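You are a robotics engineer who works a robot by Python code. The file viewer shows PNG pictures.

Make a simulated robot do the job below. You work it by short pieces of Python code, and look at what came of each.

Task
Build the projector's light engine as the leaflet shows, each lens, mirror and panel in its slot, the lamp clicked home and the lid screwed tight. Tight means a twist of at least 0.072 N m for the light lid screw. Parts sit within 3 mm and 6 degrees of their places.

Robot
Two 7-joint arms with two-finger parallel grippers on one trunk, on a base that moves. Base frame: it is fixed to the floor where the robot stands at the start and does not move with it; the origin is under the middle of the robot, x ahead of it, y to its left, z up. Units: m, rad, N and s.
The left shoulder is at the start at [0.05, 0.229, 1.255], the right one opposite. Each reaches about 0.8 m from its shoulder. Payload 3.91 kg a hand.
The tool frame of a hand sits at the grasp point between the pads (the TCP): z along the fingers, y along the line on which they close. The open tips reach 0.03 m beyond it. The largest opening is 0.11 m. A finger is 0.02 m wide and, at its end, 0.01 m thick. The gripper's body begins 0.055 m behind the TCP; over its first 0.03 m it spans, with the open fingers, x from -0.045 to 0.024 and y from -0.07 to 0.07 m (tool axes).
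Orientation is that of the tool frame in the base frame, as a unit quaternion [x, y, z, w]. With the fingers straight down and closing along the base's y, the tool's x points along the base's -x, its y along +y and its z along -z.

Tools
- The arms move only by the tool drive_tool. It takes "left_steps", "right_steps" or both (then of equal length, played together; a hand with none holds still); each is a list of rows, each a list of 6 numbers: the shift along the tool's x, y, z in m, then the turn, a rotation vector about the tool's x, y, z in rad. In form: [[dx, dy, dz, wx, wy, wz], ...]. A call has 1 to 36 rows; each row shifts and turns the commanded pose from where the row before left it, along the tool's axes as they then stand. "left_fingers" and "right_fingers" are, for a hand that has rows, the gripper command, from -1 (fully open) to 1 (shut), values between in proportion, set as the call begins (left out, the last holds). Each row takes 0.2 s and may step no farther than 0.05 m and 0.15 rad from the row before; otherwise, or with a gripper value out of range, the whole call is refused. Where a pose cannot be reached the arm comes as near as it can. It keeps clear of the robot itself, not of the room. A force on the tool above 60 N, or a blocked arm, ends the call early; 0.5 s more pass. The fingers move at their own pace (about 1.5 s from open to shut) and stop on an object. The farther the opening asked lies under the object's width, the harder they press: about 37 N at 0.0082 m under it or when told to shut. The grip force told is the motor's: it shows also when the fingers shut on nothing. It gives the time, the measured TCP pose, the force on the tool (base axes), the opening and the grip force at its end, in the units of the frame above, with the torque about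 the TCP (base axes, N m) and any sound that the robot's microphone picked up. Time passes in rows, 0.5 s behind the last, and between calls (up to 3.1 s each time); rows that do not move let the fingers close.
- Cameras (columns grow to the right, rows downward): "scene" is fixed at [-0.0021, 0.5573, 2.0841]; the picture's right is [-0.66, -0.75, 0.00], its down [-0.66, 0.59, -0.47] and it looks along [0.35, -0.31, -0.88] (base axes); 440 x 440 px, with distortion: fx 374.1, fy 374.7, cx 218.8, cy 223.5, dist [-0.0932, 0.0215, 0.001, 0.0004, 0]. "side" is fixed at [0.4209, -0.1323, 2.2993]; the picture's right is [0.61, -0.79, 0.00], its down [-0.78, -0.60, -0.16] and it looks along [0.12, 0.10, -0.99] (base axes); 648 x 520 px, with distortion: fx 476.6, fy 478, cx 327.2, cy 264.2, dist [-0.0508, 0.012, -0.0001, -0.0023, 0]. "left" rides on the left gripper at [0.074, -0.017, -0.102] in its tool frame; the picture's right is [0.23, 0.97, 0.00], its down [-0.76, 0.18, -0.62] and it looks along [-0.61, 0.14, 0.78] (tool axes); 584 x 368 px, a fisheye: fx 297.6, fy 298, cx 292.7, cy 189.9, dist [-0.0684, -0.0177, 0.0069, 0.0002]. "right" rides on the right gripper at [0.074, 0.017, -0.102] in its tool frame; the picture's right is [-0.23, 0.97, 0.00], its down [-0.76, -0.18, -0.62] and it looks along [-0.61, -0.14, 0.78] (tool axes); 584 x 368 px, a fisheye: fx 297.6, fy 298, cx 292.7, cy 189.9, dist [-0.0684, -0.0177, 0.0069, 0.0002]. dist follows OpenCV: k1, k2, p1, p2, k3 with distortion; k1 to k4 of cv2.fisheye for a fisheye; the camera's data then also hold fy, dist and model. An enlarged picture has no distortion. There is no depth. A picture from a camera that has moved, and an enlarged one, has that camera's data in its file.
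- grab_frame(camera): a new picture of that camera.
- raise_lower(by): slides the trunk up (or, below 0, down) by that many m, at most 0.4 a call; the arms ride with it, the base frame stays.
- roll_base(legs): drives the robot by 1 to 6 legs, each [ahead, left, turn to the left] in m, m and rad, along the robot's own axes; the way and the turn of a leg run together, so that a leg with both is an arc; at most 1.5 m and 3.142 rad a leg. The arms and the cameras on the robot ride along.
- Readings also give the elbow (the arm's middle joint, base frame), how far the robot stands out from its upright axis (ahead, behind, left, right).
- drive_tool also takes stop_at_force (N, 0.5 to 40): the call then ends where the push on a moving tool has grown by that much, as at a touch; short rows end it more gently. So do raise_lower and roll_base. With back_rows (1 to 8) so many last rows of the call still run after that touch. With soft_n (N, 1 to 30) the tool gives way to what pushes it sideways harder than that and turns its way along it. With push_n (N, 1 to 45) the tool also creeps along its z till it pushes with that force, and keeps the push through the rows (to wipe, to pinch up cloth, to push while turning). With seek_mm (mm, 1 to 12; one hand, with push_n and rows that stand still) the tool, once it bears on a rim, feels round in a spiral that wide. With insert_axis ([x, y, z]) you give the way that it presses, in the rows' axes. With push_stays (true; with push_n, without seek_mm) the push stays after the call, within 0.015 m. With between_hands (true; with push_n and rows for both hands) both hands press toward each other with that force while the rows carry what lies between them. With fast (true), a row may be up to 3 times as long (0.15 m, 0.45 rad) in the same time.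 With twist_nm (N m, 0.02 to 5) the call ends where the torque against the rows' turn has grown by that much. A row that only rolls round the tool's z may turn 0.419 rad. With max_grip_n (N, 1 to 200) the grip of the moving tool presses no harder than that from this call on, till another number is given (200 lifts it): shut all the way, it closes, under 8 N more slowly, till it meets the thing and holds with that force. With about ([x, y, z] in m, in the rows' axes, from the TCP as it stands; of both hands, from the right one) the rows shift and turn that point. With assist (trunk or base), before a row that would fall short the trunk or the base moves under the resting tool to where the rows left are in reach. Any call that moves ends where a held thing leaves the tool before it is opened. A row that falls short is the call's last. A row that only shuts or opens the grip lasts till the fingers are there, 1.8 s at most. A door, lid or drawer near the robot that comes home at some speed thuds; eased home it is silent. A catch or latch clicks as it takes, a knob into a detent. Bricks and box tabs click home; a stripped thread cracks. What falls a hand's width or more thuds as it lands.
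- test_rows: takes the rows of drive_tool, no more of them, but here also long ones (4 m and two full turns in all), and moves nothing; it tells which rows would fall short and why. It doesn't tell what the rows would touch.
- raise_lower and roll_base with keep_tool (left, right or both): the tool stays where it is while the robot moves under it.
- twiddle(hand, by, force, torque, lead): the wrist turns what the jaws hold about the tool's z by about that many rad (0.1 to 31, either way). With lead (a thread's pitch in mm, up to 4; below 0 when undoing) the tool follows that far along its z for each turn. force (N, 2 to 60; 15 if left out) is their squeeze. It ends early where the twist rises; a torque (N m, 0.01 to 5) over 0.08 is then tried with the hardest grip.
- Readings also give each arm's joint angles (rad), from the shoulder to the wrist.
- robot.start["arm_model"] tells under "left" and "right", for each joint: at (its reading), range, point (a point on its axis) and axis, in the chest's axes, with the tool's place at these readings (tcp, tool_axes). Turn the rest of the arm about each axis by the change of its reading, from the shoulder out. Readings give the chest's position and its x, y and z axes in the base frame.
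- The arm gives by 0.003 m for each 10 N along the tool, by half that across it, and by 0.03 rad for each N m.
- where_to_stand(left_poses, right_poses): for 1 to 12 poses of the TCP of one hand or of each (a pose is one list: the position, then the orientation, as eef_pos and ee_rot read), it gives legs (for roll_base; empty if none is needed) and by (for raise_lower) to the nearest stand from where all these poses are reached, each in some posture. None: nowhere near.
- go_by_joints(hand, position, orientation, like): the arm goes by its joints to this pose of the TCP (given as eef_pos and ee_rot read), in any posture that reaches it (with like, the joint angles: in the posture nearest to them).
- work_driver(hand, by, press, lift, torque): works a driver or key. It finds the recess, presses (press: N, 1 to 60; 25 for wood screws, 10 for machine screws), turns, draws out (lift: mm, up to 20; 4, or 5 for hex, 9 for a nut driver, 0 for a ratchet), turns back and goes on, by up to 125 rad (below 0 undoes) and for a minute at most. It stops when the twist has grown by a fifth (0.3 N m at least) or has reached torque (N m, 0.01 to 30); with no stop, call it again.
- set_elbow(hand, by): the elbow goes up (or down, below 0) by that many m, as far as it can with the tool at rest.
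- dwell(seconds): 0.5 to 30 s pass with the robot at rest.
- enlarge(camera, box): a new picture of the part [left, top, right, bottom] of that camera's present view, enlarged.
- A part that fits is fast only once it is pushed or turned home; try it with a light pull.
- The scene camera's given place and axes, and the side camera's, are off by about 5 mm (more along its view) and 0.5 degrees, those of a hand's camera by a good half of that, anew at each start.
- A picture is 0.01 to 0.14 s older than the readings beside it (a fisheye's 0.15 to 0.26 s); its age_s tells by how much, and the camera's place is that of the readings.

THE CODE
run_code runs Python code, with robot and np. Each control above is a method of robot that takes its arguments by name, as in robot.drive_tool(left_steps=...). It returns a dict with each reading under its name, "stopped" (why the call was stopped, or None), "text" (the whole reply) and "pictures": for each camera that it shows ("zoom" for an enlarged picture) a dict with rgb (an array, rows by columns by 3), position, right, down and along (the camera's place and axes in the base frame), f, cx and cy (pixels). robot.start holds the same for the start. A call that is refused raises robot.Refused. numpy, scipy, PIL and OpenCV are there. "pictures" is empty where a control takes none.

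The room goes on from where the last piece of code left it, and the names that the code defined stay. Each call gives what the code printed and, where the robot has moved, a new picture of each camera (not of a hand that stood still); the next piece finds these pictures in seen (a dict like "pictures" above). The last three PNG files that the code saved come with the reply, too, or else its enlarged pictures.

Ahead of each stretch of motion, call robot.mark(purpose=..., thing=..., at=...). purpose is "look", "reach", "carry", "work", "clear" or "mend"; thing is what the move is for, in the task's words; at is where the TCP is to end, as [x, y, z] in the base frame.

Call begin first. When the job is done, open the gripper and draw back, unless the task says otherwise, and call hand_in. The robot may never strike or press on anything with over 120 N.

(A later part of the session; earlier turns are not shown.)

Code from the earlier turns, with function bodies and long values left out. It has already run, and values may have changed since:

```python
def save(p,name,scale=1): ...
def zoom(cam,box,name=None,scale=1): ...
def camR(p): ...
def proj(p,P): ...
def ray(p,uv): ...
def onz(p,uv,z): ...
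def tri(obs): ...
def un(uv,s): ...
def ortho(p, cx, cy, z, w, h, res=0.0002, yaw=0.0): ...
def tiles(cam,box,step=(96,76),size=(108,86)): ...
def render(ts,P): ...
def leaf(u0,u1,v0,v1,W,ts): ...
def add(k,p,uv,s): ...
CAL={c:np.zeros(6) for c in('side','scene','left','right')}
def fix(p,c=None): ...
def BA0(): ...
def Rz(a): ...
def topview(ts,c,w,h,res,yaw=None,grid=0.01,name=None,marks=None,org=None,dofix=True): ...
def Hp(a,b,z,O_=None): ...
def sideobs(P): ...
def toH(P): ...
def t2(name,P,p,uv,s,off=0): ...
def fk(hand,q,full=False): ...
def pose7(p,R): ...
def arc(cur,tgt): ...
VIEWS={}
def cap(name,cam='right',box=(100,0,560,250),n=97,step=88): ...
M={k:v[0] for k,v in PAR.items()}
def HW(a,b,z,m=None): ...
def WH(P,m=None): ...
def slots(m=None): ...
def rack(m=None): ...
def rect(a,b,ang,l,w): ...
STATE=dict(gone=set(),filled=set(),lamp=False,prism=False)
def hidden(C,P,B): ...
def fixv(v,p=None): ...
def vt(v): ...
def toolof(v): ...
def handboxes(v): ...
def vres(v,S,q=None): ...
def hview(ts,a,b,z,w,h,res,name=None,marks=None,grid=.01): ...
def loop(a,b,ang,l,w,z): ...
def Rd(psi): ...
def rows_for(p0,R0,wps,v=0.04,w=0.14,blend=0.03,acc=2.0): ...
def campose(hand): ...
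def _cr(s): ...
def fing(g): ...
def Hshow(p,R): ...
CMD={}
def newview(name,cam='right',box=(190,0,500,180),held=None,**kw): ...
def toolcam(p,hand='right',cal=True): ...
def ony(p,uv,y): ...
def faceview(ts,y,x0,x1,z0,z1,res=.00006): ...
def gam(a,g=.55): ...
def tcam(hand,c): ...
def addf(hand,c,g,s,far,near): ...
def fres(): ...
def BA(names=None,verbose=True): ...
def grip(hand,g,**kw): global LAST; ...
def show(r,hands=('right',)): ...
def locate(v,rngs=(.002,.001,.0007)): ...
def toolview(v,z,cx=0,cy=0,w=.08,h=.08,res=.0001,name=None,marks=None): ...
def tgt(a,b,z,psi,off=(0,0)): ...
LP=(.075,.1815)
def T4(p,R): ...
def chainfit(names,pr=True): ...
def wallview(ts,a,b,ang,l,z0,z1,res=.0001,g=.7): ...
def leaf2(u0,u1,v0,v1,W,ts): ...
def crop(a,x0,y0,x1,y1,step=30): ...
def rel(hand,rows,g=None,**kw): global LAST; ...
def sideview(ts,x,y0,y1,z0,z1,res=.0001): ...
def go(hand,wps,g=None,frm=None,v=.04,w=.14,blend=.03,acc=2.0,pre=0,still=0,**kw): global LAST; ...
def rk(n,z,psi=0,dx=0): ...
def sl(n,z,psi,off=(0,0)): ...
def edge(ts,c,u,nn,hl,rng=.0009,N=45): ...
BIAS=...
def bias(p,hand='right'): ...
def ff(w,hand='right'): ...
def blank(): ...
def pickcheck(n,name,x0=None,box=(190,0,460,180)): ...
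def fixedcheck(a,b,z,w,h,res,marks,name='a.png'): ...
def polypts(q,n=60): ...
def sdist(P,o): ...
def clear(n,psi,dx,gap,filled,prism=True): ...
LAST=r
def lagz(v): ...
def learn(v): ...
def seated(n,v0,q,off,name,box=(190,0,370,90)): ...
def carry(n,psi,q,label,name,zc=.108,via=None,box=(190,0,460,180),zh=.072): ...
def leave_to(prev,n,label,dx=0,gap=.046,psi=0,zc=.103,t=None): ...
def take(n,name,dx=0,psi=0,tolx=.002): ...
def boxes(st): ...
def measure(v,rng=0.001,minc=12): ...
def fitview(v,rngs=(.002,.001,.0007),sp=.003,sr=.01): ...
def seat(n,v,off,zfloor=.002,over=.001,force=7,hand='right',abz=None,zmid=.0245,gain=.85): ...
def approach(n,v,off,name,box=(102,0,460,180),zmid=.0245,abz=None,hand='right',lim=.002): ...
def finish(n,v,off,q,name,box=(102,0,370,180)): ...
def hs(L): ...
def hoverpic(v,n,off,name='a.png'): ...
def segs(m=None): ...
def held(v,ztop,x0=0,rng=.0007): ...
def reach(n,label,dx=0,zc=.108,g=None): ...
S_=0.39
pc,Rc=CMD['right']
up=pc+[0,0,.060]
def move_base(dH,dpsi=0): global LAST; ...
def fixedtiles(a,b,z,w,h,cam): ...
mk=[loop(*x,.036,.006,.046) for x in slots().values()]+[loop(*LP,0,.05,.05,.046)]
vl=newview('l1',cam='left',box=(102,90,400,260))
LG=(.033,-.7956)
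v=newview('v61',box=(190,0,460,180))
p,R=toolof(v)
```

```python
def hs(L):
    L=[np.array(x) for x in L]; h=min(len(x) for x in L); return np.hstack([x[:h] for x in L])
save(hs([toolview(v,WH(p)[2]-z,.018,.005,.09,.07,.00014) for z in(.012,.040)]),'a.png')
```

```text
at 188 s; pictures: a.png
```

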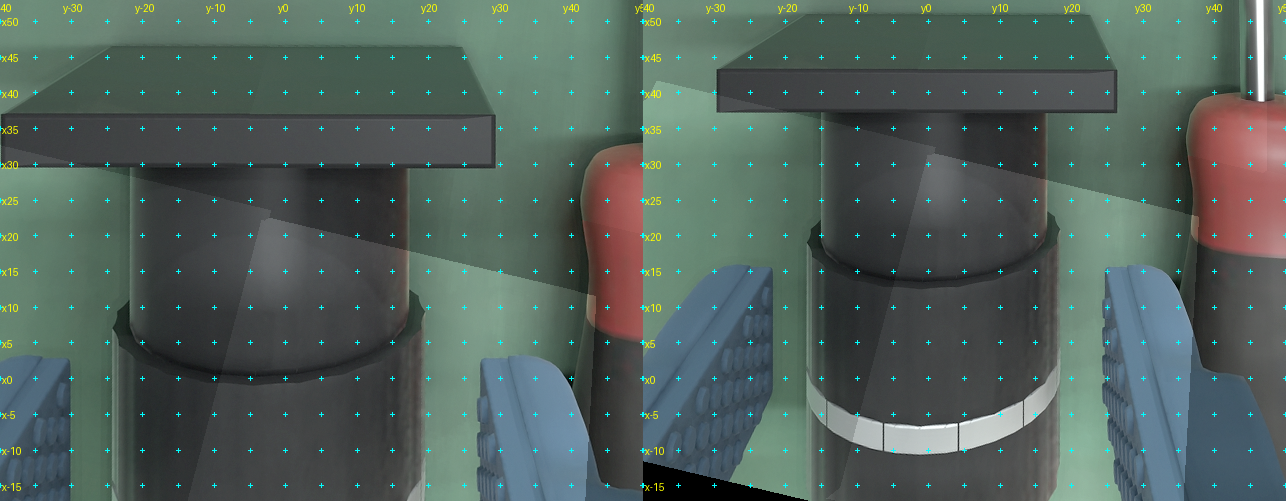

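```python
pc,Rc=CMD['right']; d=Rc@np.array([0,-.0015,0])
r=go('right',[(pc+d+[0,0,-.005],Rc),(pc+d+[0,0,-.023],Rc)],v=.008,blend=.002,acc=1.5)
r=grip('right',1)
v=newview('v62',box=(190,0,370,180)); v['d'][:3]=.5*(np.array(LAST['right_eef_pos'])-toolof(v)[0]); p,R=toolof(v); print(Hshow(p,R))
save(hs([toolview(v,WH(p)[2]-z,.035,0,.08,.04,.0001) for z in(-.008,.040)]),'a.png')
```

```text
t 189.2 stop: None right eefH [  30.9 -798.8   32.8] F [0.1, 0.0, -0.2] T [-0.01, 0.0, -0.04] gap 0.0498 0.1 q [ 0.32  1.38 -0.68  1.07  1.58 -1.18 -0.05]
    5 rows; aim H mm [  31.13 -795.01   29.34] psi -0.30
t 190.2 stop: None right eefH [  31.  -798.9   32.8] F [-0.6, 0.0, 0.1] T [0.0, 0.0, 0.04] gap 0.0409 37.3 q [ 0.32  1.38 -0.68  1.07  1.58 -1.18 -0.05]
H mm [  31.64 -799.09   32.55] psi -0.38 tilt(b,a) -0.19 0.06
at 190 s; pictures: scene, right, side, a.png
```

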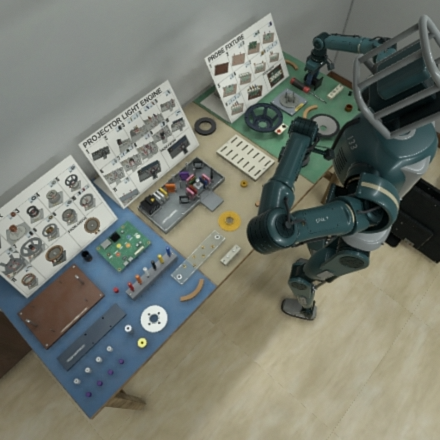

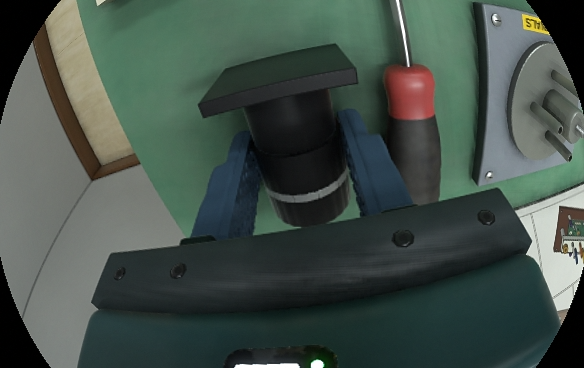

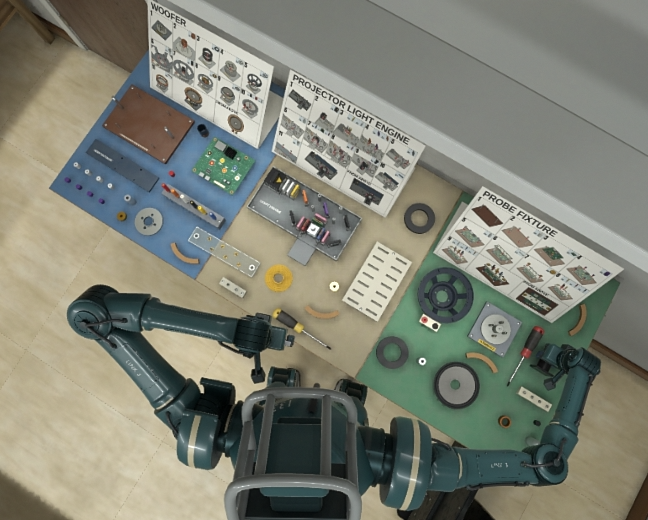

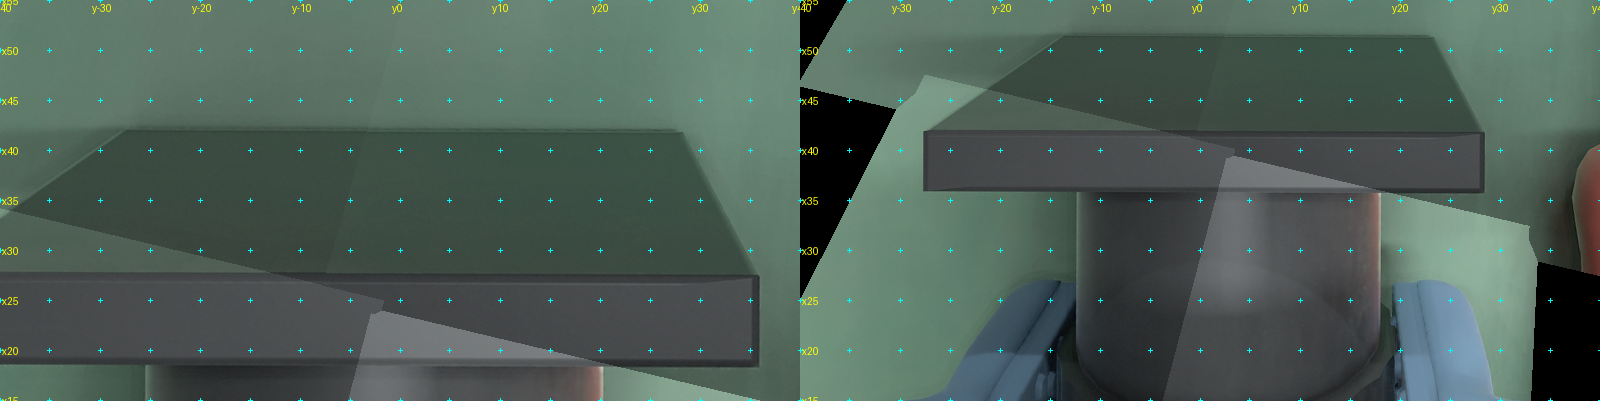

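```python
LOFF=np.array([.039,.00035,.0408])
A=hview(vt(VIEWS['side']),-.121,.64,-.005,.30,.10,.00022); B=hview(vt(VIEWS['scene']),-.121,.64,-.005,.30,.10,.00022)
save(gam(np.vstack([np.array(A),np.array(B)]),.7),'a.png')
```

```text
at 190 s; pictures: a.png
```

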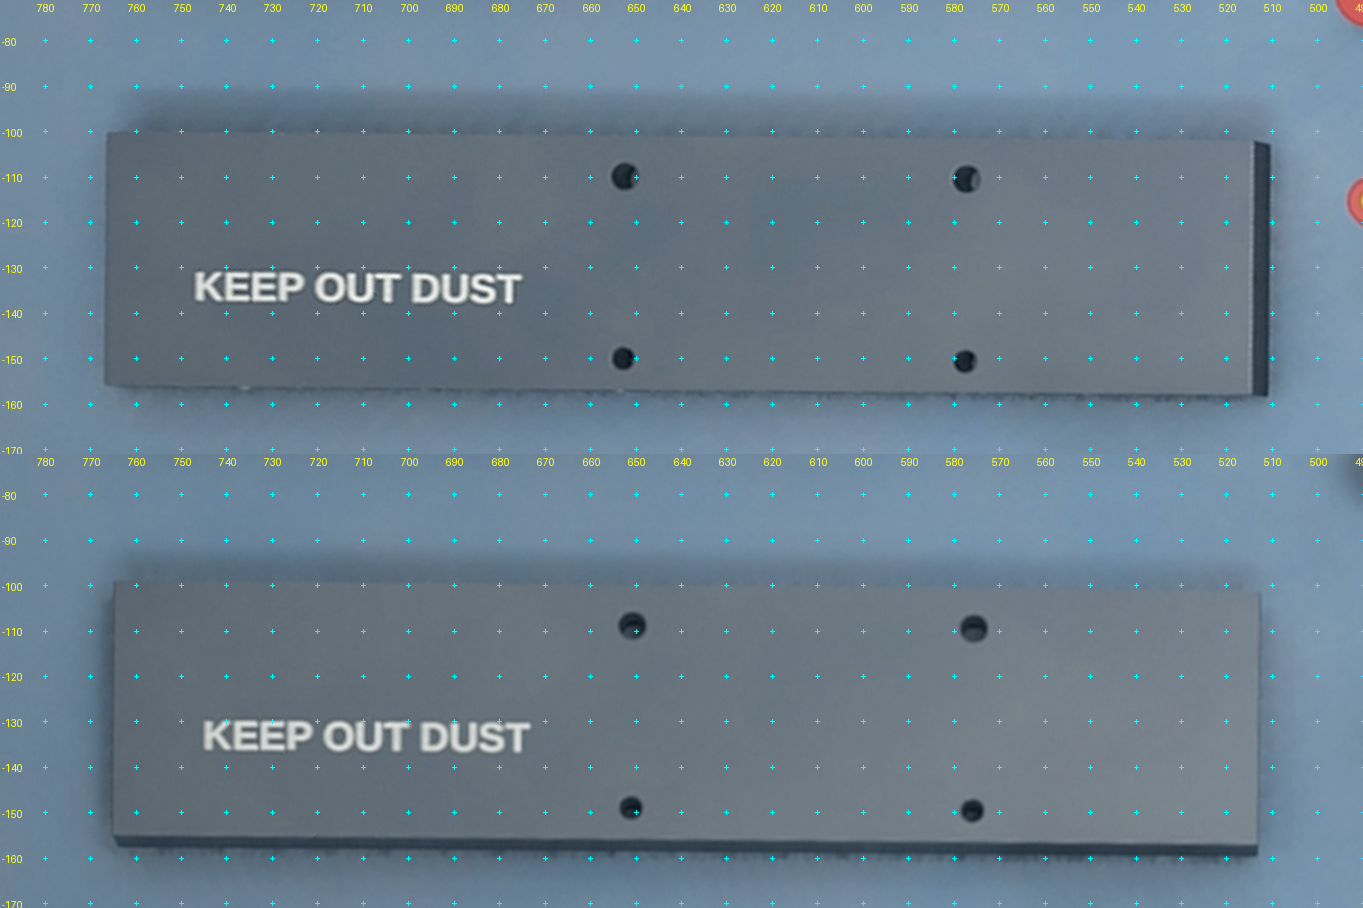

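```python
LS=(-.027,0)
robot.mark(purpose='carry',thing='projection lens',at=tgt(*LS,.043,180,LOFF[:2])[0].tolist())
pc,Rc=CMD['right']
r=go('right',[(pc+[0,0,.075],Rc),(pc+Rz(M['yaw'])@np.array([-.04,.06,.11]),Rc)],blend=.025,acc=2.5)
assert r['right_finger_gap']>.039
b0=WH(LAST['chest position']); hd=np.degrees(np.arctan2(LAST['chest axes'][0][1],LAST['chest axes'][0][0])-M['yaw'])
r=move_base((-.508-b0[0],.020-b0[1]),-20-hd); print(Hshow(*CMD['right']),Hshow(*campose('right')),Hshow(*campose('left')))
```

```text
t 192.0 stop: None right eefH [  -7.4 -738.7  145.3] F [0.1, 0.2, -1.6] T [-0.03, 0.01, -0.01] gap 0.0409 36.9 q [ 0.29  1.79 -0.73  1.6   1.79 -1.14  0.23]
    7 rows; aim H mm [  -8.87 -735.01  139.34] psi -0.30
t 195.5 stop: None right eefH [-417.4 -640.5  144.2] F [-0.4, -0.2, -0.4] T [0.01, 0.01, 0.0] gap 0.0409 36.2 q [ 0.29  1.79 -0.72  1.6   1.79 -1.14  0.23]
t 195.5 stop: None left eefH [-219.2   65.2  327.6] F [0.0, 0.7, 0.3] T [-0.01, 0.0, 0.01] gap 0.1101 0.0 q [ 2.18  0.82 -1.65  2.43 -1.02  1.5  -1.56]
   base H [-505.2   24.2  398.3] heading -20.94 leg [ 0.004  0.324 -0.703]
H mm [-415.87 -636.11  139.34] psi -41.53 tilt(b,a) 0.00 -0.00 H mm [-415.97 -639.74  144.91] psi -41.50 tilt(b,a) -0.17 0.05 H mm [-217.15   64.63  329.3 ] psi -20.68 tilt(b,a) -0.04 -0.11
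at 196 s; pictures: scene, right, left, side
```

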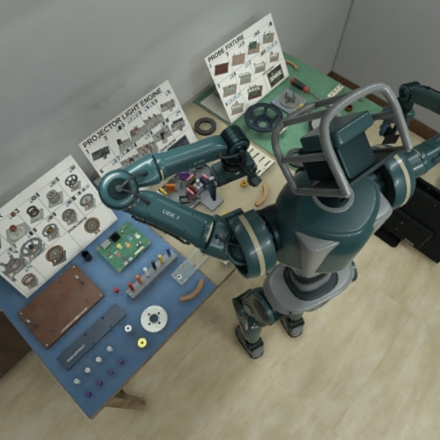

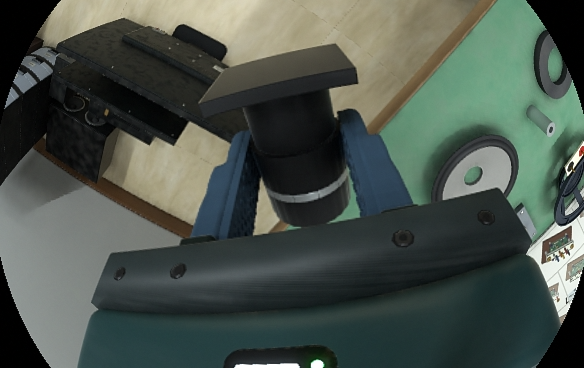

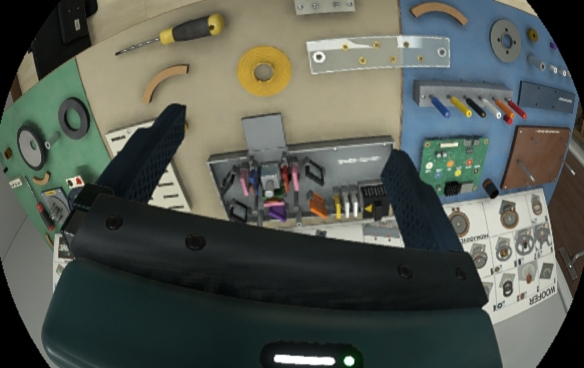

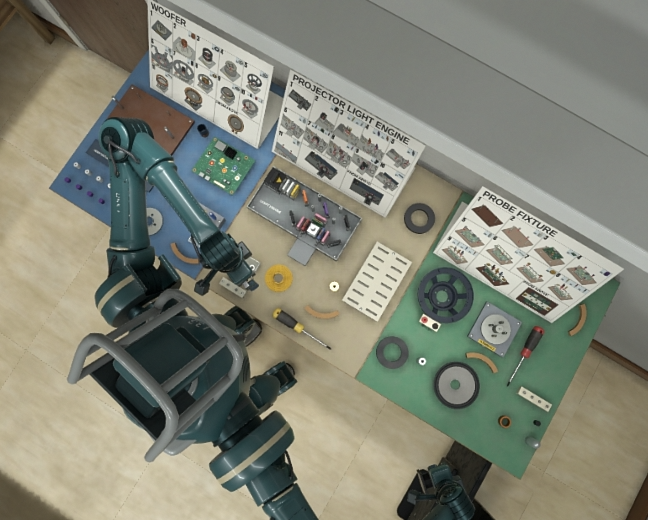

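```python
vl=newview('l2',cam='left',box=(102,90,460,260)); vl['cmd']=None
TL=[toolcam(t,'left') for t in vl['tiles']]; CALL=CAL['left'].copy()
save(gam(hs([faceview(TL,-.05505,-.018,.018,.005,.040),faceview(TL,.05505,-.018,.018,.005,.040)])),'a.png')
hview(vt(vl),.035,.055,.046,.32,.16,.0003,'b.png',mk)
BIAS['right']=[]; p,R=campose('right'); pr=.5*(p+LAST['right_eef_pos']); BIAS['right'].append((WH(pr),(pr-CMD['right'][0])@Rz(M['yaw'])))
p,R=campose('left'); pl=.5*(p+LAST['left_eef_pos']); CMD['left']=(pl,Rd(-20.7))
LID=(-.1283,.6393,-.45)
pc,Rc=CMD['right']; mid=ff(tgt(-.24,-.32,.135,75))
WR=[mid,ff(tgt(*LS,.125,180.2,LOFF[:2])),ff(tgt(*LS,.096,180.2,LOFF[:2]))]
WL=[(HW(-.14,.56,.19),Rd(-85)),tgt(*LID[:2],.15,-90.45),tgt(*LID[:2],.085,-90.45)]
rr=rows_for(pc,Rc,WR,blend=.03,acc=2.5); rl=rows_for(*CMD['left'],WL,v=.028,acc=2.5); print(len(rr),len(rl))
n=max(len(rr),len(rl))+2; rr+=[[0.]*6]*(n-len(rr)); rl+=[[0.]*6]*(n-len(rl))
print(robot.test_rows(right_steps=rr,left_steps=rl)['text'])
```

```text
31 27
left hand would fall short: row 3, 4, 5, 6, 7, 8, 9, 10, 11, 12, 13, 14, 15, 16, 17, 18, 19, 20, 21, 22, 23, 24, 25, 26, 27 (row 3: joint 4 at its end (1 is at the shoulder); short by 0.01 m and 0.017 rad; another posture of the arm reaches the last pose; with assist the robot looks for a place from which the rows are in reach)
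at 196 s; pictures: scene, side, a.png, b.png
```

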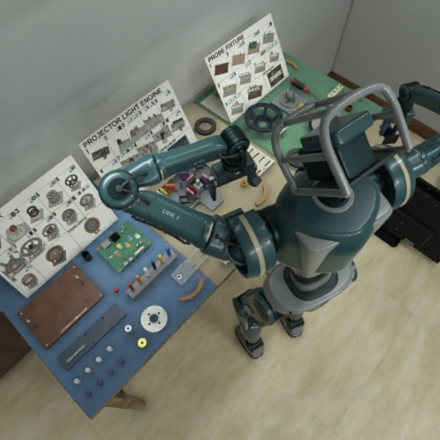

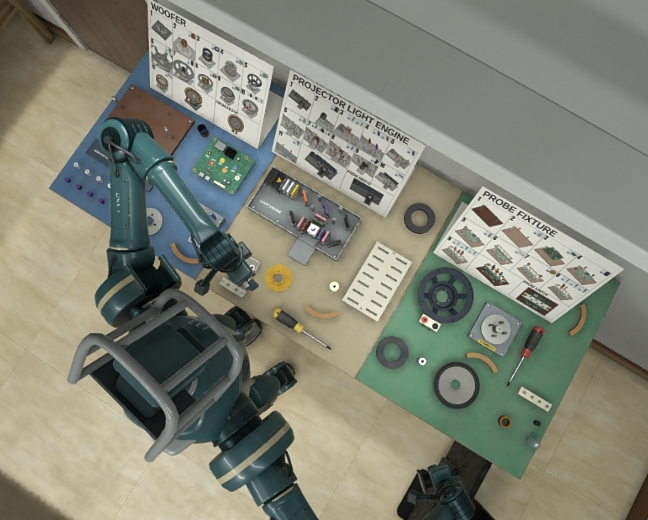

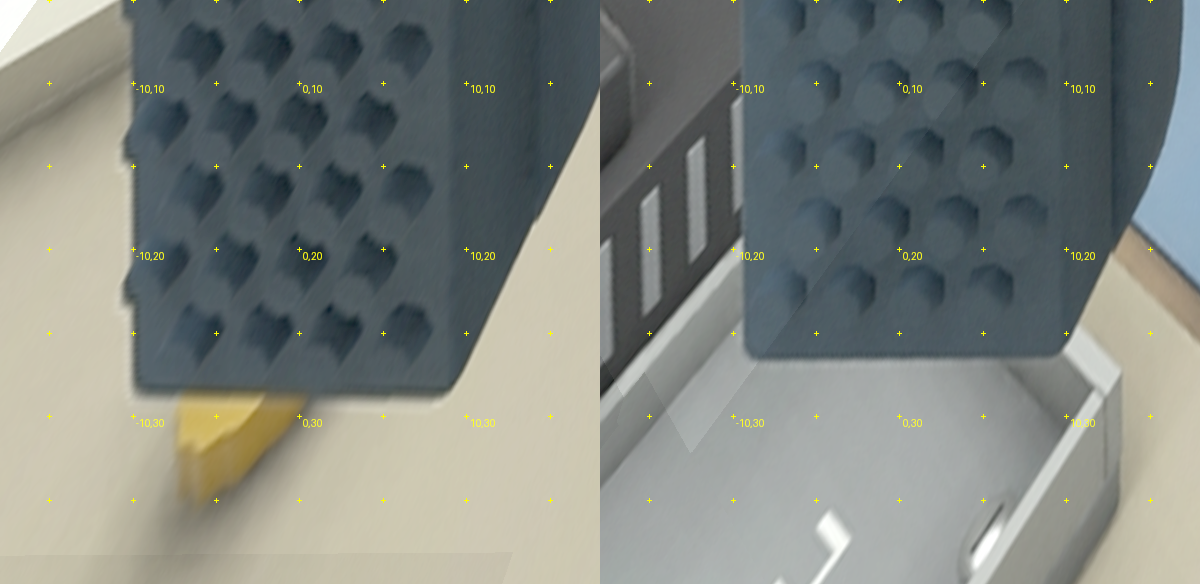

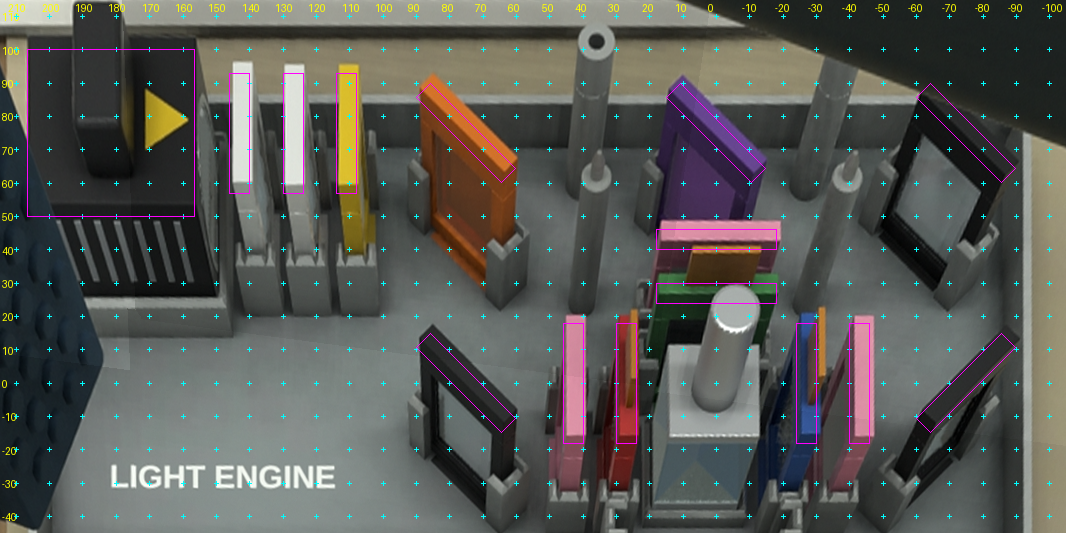

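```python
addf('left',CALL,.1101,-1,(-9.9,28.7),(9.2,28.7)); addf('left',CALL,.1101,1,(-9.3,26.5),(9.75,26.5))
vl['d'][:3]=Rz(M['yaw'])@np.array([-.0028,.0005,0]); print(fitview(vl,(.0015,.001,.0008)))
names=['side','scene','L0','R0','v3','v5','v9','v12','v14','v16','v19','v21','v23','v25','v36','l2']
for n in names:
    if n in('v36',): VIEWS[n]['obs']=[o for o in VIEWS[n]['obs'] if o[0][0][0]!='p']
O0=HW(0,0,0); BA(names); print(HW(0,0,0)-O0); blank()
WL=[(HW(-.09,.23,.25),Rd(-45)),(HW(-.115,.56,.18),Rd(-85)),tgt(*LID[:2],.14,-90.45),tgt(*LID[:2],.085,-90.45)]
rr=rows_for(pc,Rc,WR,blend=.03,acc=2.5); rl=rows_for(*CMD['left'],WL,v=.03,blend=.06,acc=2.5); print(len(rr),len(rl))
n=max(len(rr),len(rl))+2; rr+=[[0.]*6]*(n-len(rr)); rl+=[[0.]*6]*(n-len(rl))
print(robot.test_rows(right_steps=rr,left_steps=rl)['text'])
```

```text
(55, 0.061, array([-0.6634,  0.2012,  0.15  , -0.4407,  4.2294,  1.2332]))
ox=649.84(0.28) oy=96.86(0.23) yaw=109.44(0.64) zf=860.63(0.63) sl=26.02(0.05) ra=-29.85(0.08) rb=-245.07(0.08) ryaw=-0.11(0.32) zs=39.77(0.12) w=35.83(0.03) zr=7.93(0.13) rl=209.92(0.09) rw=124.04(0.07) gh=18.00(3.00) hw=9.73(0.04) dl=1.07(0.12) zt=30.04(0.48) fx0=0.02(0.10) wf=-40.89(0.04) wb=112.91(0.04) wr=-106.90(0.06) wl=216.83(0.07) zw=15.60(0.07)
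side [ 2.33  0.95 -1.35 -3.19 -0.93  3.73] [1.43 1.53 0.76 1.05 0.97 0.64]
scene [-3.3   3.28 -2.65  0.48 -3.75 -1.77] [1.22 0.99 0.75 0.65 0.79 0.59]
left [ 1.19  1.78 -0.65 -1.21  2.31 -2.88] [0.25 0.41 0.5  1.64 1.36 0.73]
right [-2.41  2.93  3.52 -1.29 -2.36  3.27] [0.11 0.33 0.52 0.67 0.66 0.53]
finger rms 0.05
L0 0  [ 0.4  0.2 -0.2  0.3 -0.8 -0.2] eef [0.6 0.7 1.4] H mm [-389.55   87.33  327.58] psi -6.14 tilt(b,a) -0.09 -0.09
R0 0  [ 0.4 -0.1  0.4  0.1 -0.2 -0.2] eef [ 0.1  0.7 -0. ] H mm [-381.99 -518.    281.67] psi -6.28 tilt(b,a) -0.05 0.03
v3 95 0.035 [ 0.7  0.4 -0.8 -0.8  3.1  0.5] eef [ 0.4 -0.6  0.1] H mm [-183.2  -282.12   66.94] psi -76.18 tilt(b,a) -0.03 -0.07
v5 38 0.025 [ 0.6  0.8  1.1 -0.2  0.6 -0.6] eef [-0.2  0.5 -0.4] H mm [ 74.71 180.    77.37] psi 89.97 tilt(b,a) -0.35 0.41
v9 71 0.031 [-0.3 -0.8 -0.8  0.5  0.6  0.1] eef [ 0.2  0.2 -0.5] H mm [   0.62 -214.03   58.24] psi 0.11 tilt(b,a) 0.10 -0.13
v12 51 0.042 [ 0.5 -1.6 -0.   0.2 -0.3  0.8] eef [-0.1 -0.8  0.5] H mm [ -61.19 -276.71   56.6 ] psi -0.14 tilt(b,a) -0.12 0.01
v14 31 0.017 [ 0.9 -0.6  0.7 -0.4 -0.6 -0.9] eef [-0.8  0.6 -0.2] H mm [ 76.55 125.13  91.7 ] psi 90.03 tilt(b,a) -0.07 0.21
v16 32 0.037 [-0.4 -0.5 -0.9 -0.6 -0.1  1.8] eef [-0.8  0.2 -1.8] H mm [ -90.21 -211.86   58.25] psi 0.03 tilt(b,a) -0.06 -0.15
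v19 34 0.057 [ 0.3 -0.7  0.2  0.4  0.1  0.1] eef [-0.5  0.4 -0.3] H mm [ -30.04 -277.46   58.82] psi 0.04 tilt(b,a) -0.42 0.14
v21 43 0.019 [-0.1  0.2  0.9  0.   1.1  0.9] eef [ 0.  -0.6  1. ] H mm [75.87 74.51 65.89] psi -44.96 tilt(b,a) 0.13 0.16
v23 43 0.017 [-0.9  0.4 -1.1  0.9  1.   0.7] eef [-0.3  1.2  0.3] H mm [74.92 -0.93 91.33] psi -44.71 tilt(b,a) -0.01 0.07
v25 39 0.04 [-0.4 -0.8 -0.   0.1  1.3  1.4] eef [-0.5  0.5  0.7] H mm [ -31.44 -212.98   59.85] psi -0.14 tilt(b,a) -0.31 -0.05
v36 30 0.019 [-0.6  1.1  0.6  0.5  0.8 -0.7] eef [-0.7 -0.6 -0.1] H mm [-0.77 -0.62 86.75] psi -0.64 tilt(b,a) 0.12 -0.06
l2 55 0.057 [-0.6  0.4 -1.2  0.7 -0.1 -1.5] eef [1.5 0.1 0.4] H mm [-217.53   65.27  328.2 ] psi -20.81 tilt(b,a) -0.04 -0.08
[-0.0001 -0.     -0.0001]
31 27
left hand would fall short: row 11, 12, 13, 14, 15, 16, 17, 18, 19, 20, 21, 22, 23, 24, 25 (row 11: joint 7 at its end (1 is at the shoulder); short by 0.016 m and 0.035 rad; another posture of the arm reaches the last pose; with assist the robot looks for a place from which the rows are in reach)
at 196 s; pictures: scene, side, a.png
```

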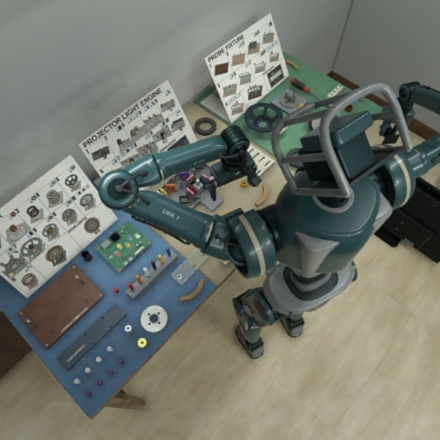

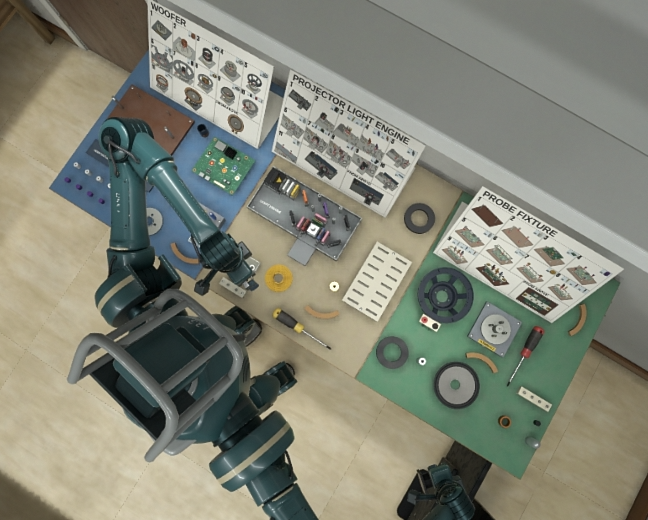

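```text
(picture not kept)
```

```python
WL=[(HW(-.09,.23,.25),Rd(25)),(HW(-.115,.56,.18),Rd(84)),tgt(*LID[:2],.14,89.55),tgt(*LID[:2],.085,89.55)]
WR=[mid,ff(tgt(*LS,.125,180.2,LOFF[:2])),ff(tgt(*LS,.096,180.2,LOFF[:2]))]
rr=rows_for(pc,Rc,WR,blend=.03,acc=2.5); rl=rows_for(*CMD['left'],WL,v=.035,blend=.06,acc=2.5); print(len(rr),len(rl))
n=max(len(rr),len(rl))+2; rr+=[[0.]*6]*(n-len(rr)); rl+=[[0.]*6]*(n-len(rl))
tx=robot.test_rows(right_steps=rr,left_steps=rl)['text']; print(tx); assert 'every row' in tx
robot.mark(purpose='carry',thing='projection lens',at=tgt(*LS,.043,180,LOFF[:2])[0].tolist())
r=robot.drive_tool(right_steps=rr,left_steps=rl,left_fingers=fing(.072)); LAST=r; show(r,('right','left')); CMD['right']=WR[-1]; CMD['left']=WL[-1]
print(Hshow(*campose('right')),Hshow(*campose('left')))
HL=[((.039,0,.017),(.004,.029,.026)),((0,0,.017),(.038,.022,.022))]
v=newview('v63',box=(102,0,460,180),held=HL); v['cmd']=None; p,R=locate(v); BIAS['right']=[]; learn(v)
save(hs([toolview(v,LOFF[2],.04,0,.08,.05,.00012,None,[rect(.039,.00035,90,.056,.006)]),gam(np.array(hview(vt(v),0,0,.046,.12,.08,.0002,None,mk)),.7)]),'a.png')
```

```text
31 23
every row is in reach
t 202.4 stop: None right eefH [-64.8   1.4  97.3] F [0.3, -0.9, -1.0] T [-0.01, 0.0, 0.01] gap 0.0409 36.9 q [ 1.19 -0.18 -1.45  1.18  1.16 -1.59 -2.18]
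t 202.4 stop: None left eefH [-126.9  639.6   83.2] F [-0.7, -0.3, -0.1] T [0.01, 0.0, 0.0] gap 0.0719 0.0 q [ 2.    2.12 -2.07  1.34 -1.75  1.4  -1.92]
H mm [-64.87  -0.02  97.28] psi -179.66 tilt(b,a) -0.03 0.16 H mm [-125.56  639.96   81.71] psi 89.47 tilt(b,a) -0.13 -0.10
fit n 51 med 0.054 d [-0.7  0.9 -0.3 -3.3  1.7 -7.9] H mm [-65.42   0.99  97.  ] psi 179.89 tilt(b,a) 0.09 -0.01
   bias [-0.22 -3.24  6.24]
at 202 s; pictures: scene, right, left, side, a.png
```

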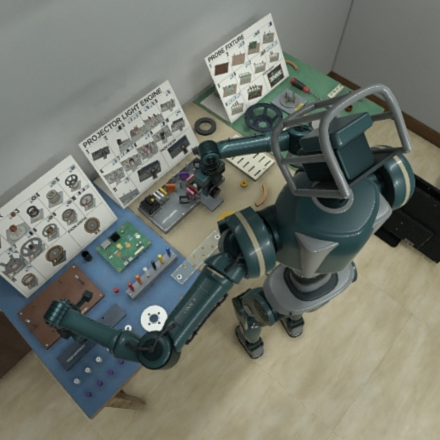

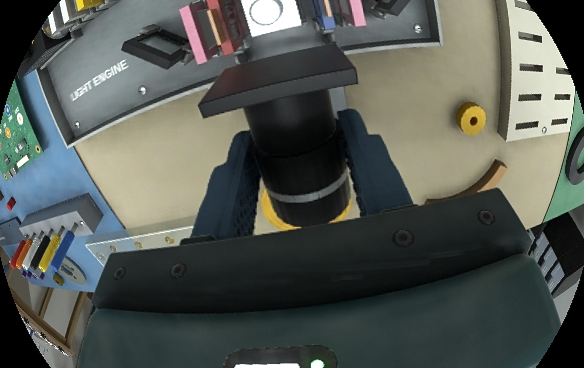

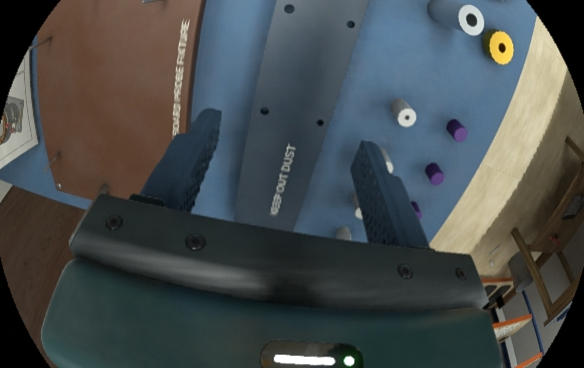

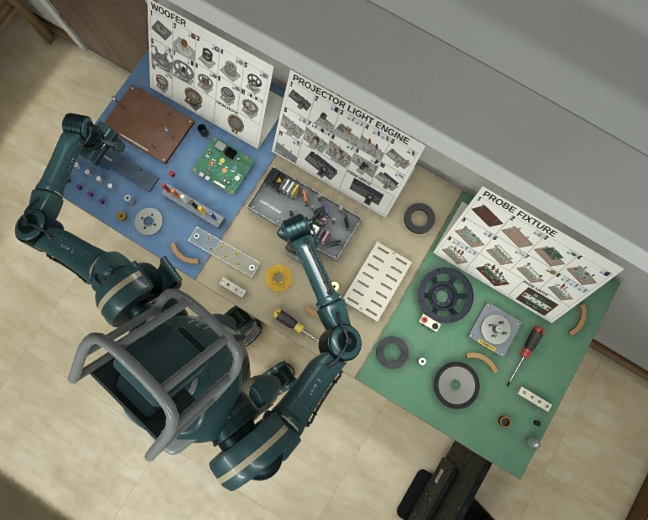

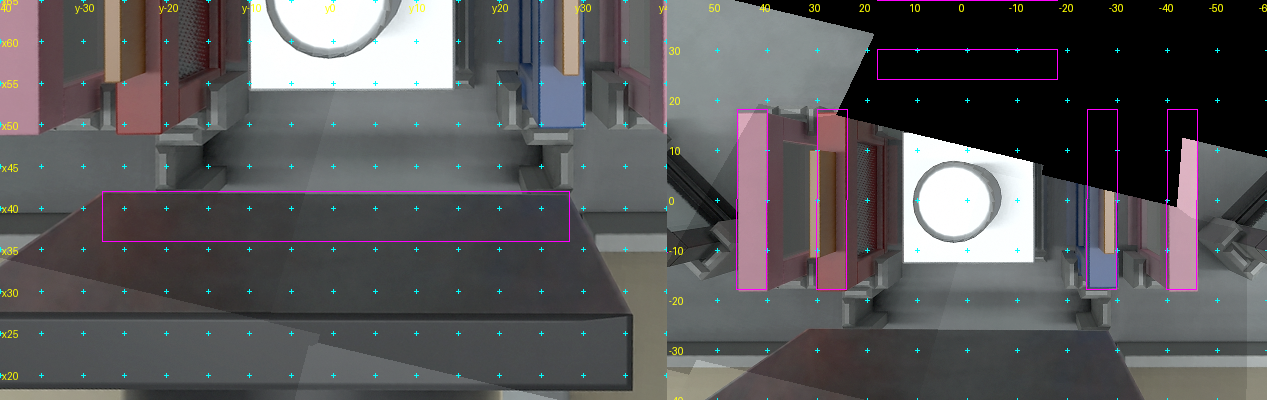

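```python
v=approach(None,v,LOFF,'v64',abz=LS,lim=0,zmid=.0255); p,R=toolof(v); print('flange bottom',WH(p+R@LOFF)*1000)
save(hs([gam(np.array(hview(vt(v),-.02,0,.020,.09,.04,.0001,None,[loop(-.027,0,90,.056,.006,.020)],grid=.005)),.7)]),'a.png')
```

```text
t 204.8 stop: None right eefH [-65.4  -0.   66.6] F [1.1, 0.6, -1.0] T [-0.02, -0.02, 0.01] gap 0.0409 36.8 q [ 1.16 -0.18 -1.5   1.14  1.14 -1.53 -2.19]
    11 rows; aim H mm [-65.64   3.76  60.62] psi -179.80
fit n 47 med 0.059 d [ 0.2  0.6 -0.3 -1.2  1.1  1.2] H mm [-66.92   0.43  67.2 ] psi -179.61 tilt(b,a) 0.12 -0.00
   bias [-1.28 -3.33  6.58]
flange bottom [-27.9988   0.3416  26.3239]
at 205 s; pictures: scene, right, side, a.png
```

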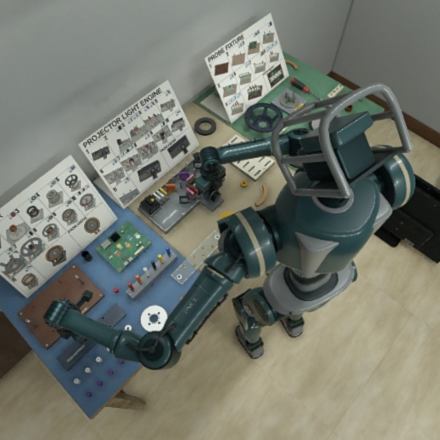

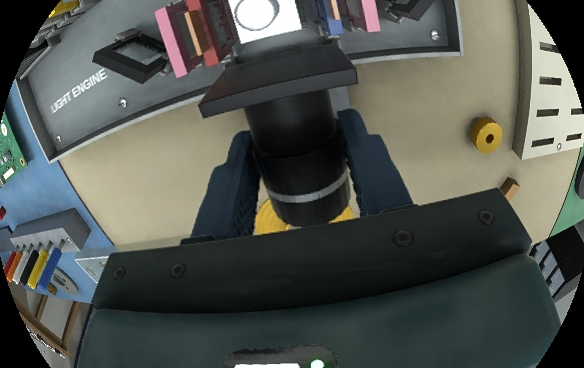

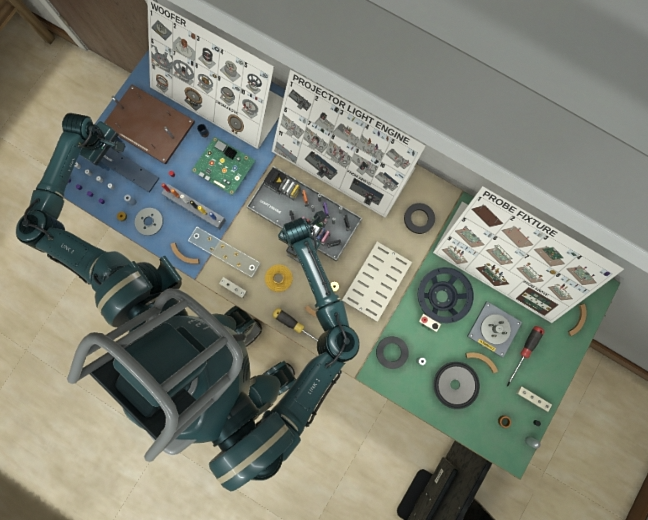

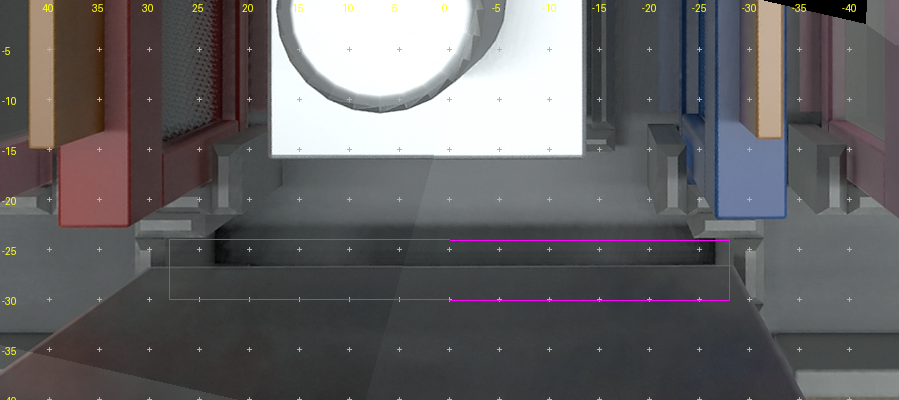

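```python
r=seat(None,v,LOFF,zfloor=.0017,over=.0015,abz=(-.0269,0),force=8,gain=.9)
v=newview('v65',box=(102,0,460,180),held=HL); v['cmd']=None; p,R=locate(v); print('flange bottom',WH(p+R@LOFF)*1000)
save(hs([gam(np.array(hview(vt(v),-.02,0,.050,.09,.04,.0001,None,[loop(-.027,0,90,.056,.006,.050)],grid=.005)),.7)]),'a.png')
vl=newview('l3',cam='left',box=(190,0,400,200)); vl['d'][:3]=.5*(np.array(LAST['left_eef_pos'])-toolof(vl)[0]); print(Hshow(*toolof(vl)))
TL=[toolcam(t,'left') for t in vl['tiles']]; CALL=CAL['left'].copy()
save(gam(hs([faceview(TL,-.03595,-.018,.018,.005,.040),faceview(TL,.03595,-.018,.018,.005,.040)])),'b.png')
save(gam(np.array(hview(vt(vl),-.128,.635,-.0035,.16,.08,.00014)),.7),'c.png')
```

```text
bottom H [-28.     0.34  26.32] shift [  1.1   -0.34 -26.32]
t 206.5 stop: None right eefH [-65.6  -1.4  41.8] F [1.3, -1.0, 1.1] T [-0.01, 0.0, -0.02] gap 0.0409 36.8 q [ 1.12 -0.2  -1.52  1.09  1.11 -1.48 -2.22]
    7 rows; aim H mm [-64.65   3.45  34.5 ] psi -179.80
fit n 43 med 0.048 d [ 0.4  0.   1.1  0.9 -0.6 -2.4] H mm [-66.22  -0.51  43.55] psi -179.72 tilt(b,a) 0.06 0.17
flange bottom [-27.2576  -0.5539   2.7103]
H mm [-125.82  639.86   82.49] psi 89.47 tilt(b,a) -0.14 -0.09
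at 207 s; pictures: scene, right, side, a.png, b.png, c.png
```

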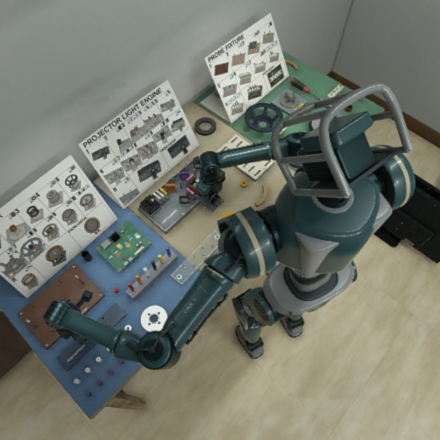

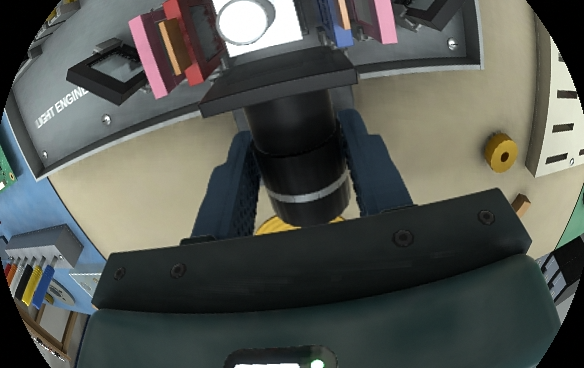

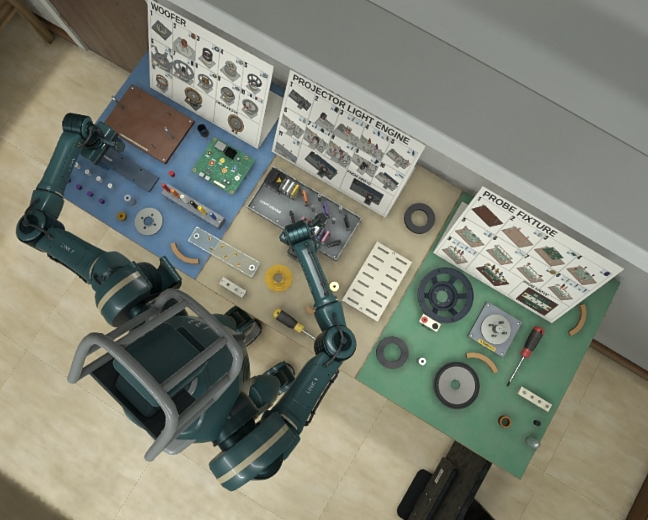

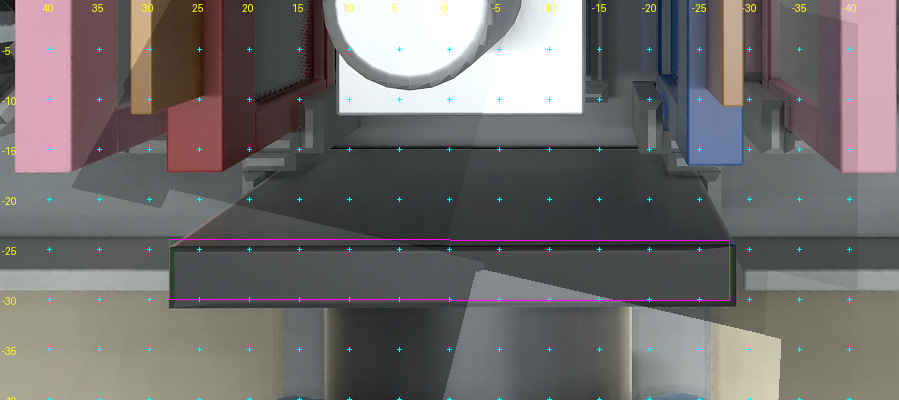

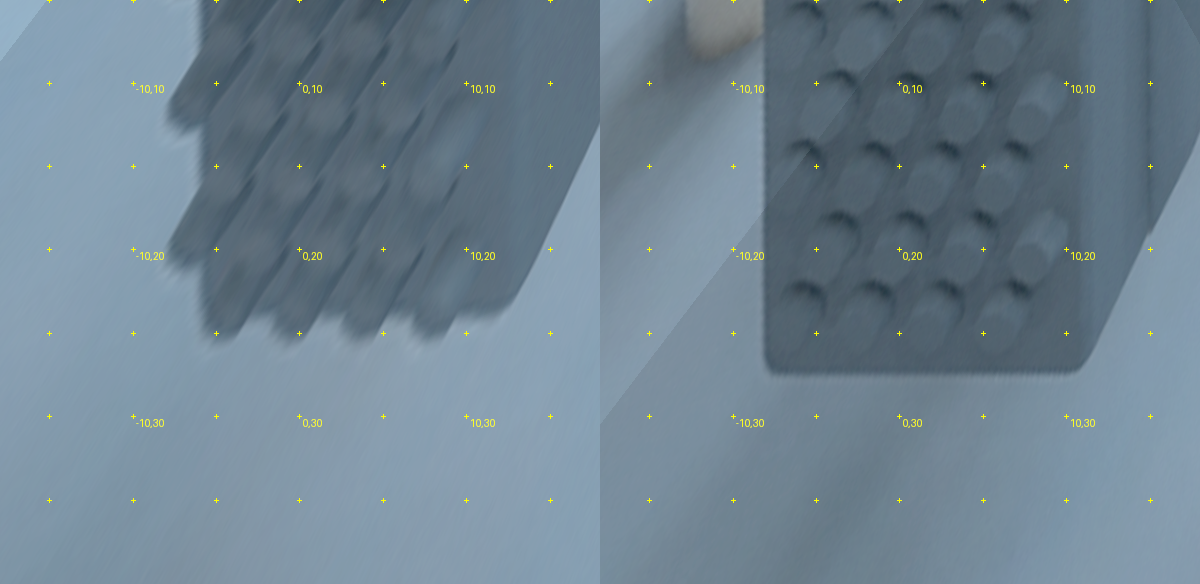

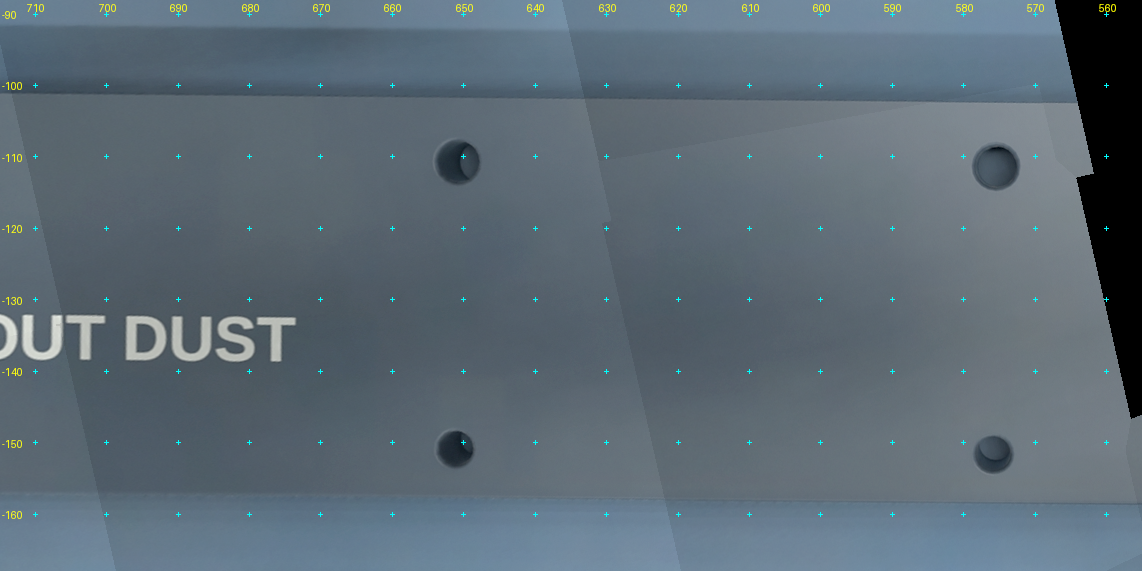

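```python
addf('left',CALL,.0719,-1,(-5.85,24.0),(12.6,23.9)); addf('left',CALL,.0719,1,(-8.1,27.4),(10.9,27.4))
BA(names,verbose=False); print(CAL['left']*1000,fres().std()*1000)
STATE['lens']=True
pc,Rc=CMD['right']; park=tgt(-.285,-.125,.135,50)
W=[(pc+[0,0,.075],Rc),park]; print(robot.test_rows(right_steps=rows_for(pc,Rc,W,blend=.025))['text'])
robot.mark(purpose='clear',thing='projection lens',at=park[0].tolist()); grip('right',fing(.052))
r=go('right',W,blend=.025,acc=2.5)
p,R=toolof(vl); pc,Rc=CMD['left']; t=HW(-.1297,.6386,.0235); d=t-p; lat=np.array([d[0],d[1],0])
robot.mark(purpose='reach',thing='lid',at=t.tolist())
r=go('left',[(pc+lat+[0,0,-.025],Rc),(pc+d,Rc)],v=.018,blend=.01,acc=2.5,still=2)
vl=newview('l4',cam='left',box=(190,0,400,200)); vl['d'][:3]=.5*(np.array(LAST['left_eef_pos'])-toolof(vl)[0]); p,R=toolof(vl); print(Hshow(p,R))
toolview(vl,.0265,.033,0,.08,.09,.0001,'a.png');
```

```text
[ 1.1656  1.7635 -0.5565 -1.1752  2.4263 -3.144 ] 0.04879351111159084
every row is in reach
t 207.1 stop: None right eefH [-65.4  -0.6  41.1] F [0.6, 0.5, 0.0] T [-0.01, 0.05, 0.02] gap 0.0519 0.0 q [ 1.12 -0.2  -1.52  1.08  1.11 -1.48 -2.22]
t 211.8 stop: None right eefH [-285.2 -129.3  141.2] F [-0.8, -0.8, -0.8] T [0.0, 0.02, 0.01] gap 0.0519 0.2 q [ 1.14  0.5  -1.46  2.35  1.22 -1.76  0.56]
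    21 rows; aim H mm [-285. -125.  135.] psi 50.00
t 213.4 stop: None left eefH [-131.8  636.8   25.1] F [-0.5, -0.7, -0.1] T [-0.01, -0.01, -0.01] gap 0.0719 0.1 q [ 2.13  2.12 -2.3   1.25 -1.77  1.26 -1.95]
    8 rows; aim H mm [-132.18  638.04   26.01] psi 89.54
H mm [-131.5   637.28   25.06] psi 89.54 tilt(b,a) -0.17 -0.09
at 213 s; pictures: scene, right, left, side, a.png
```

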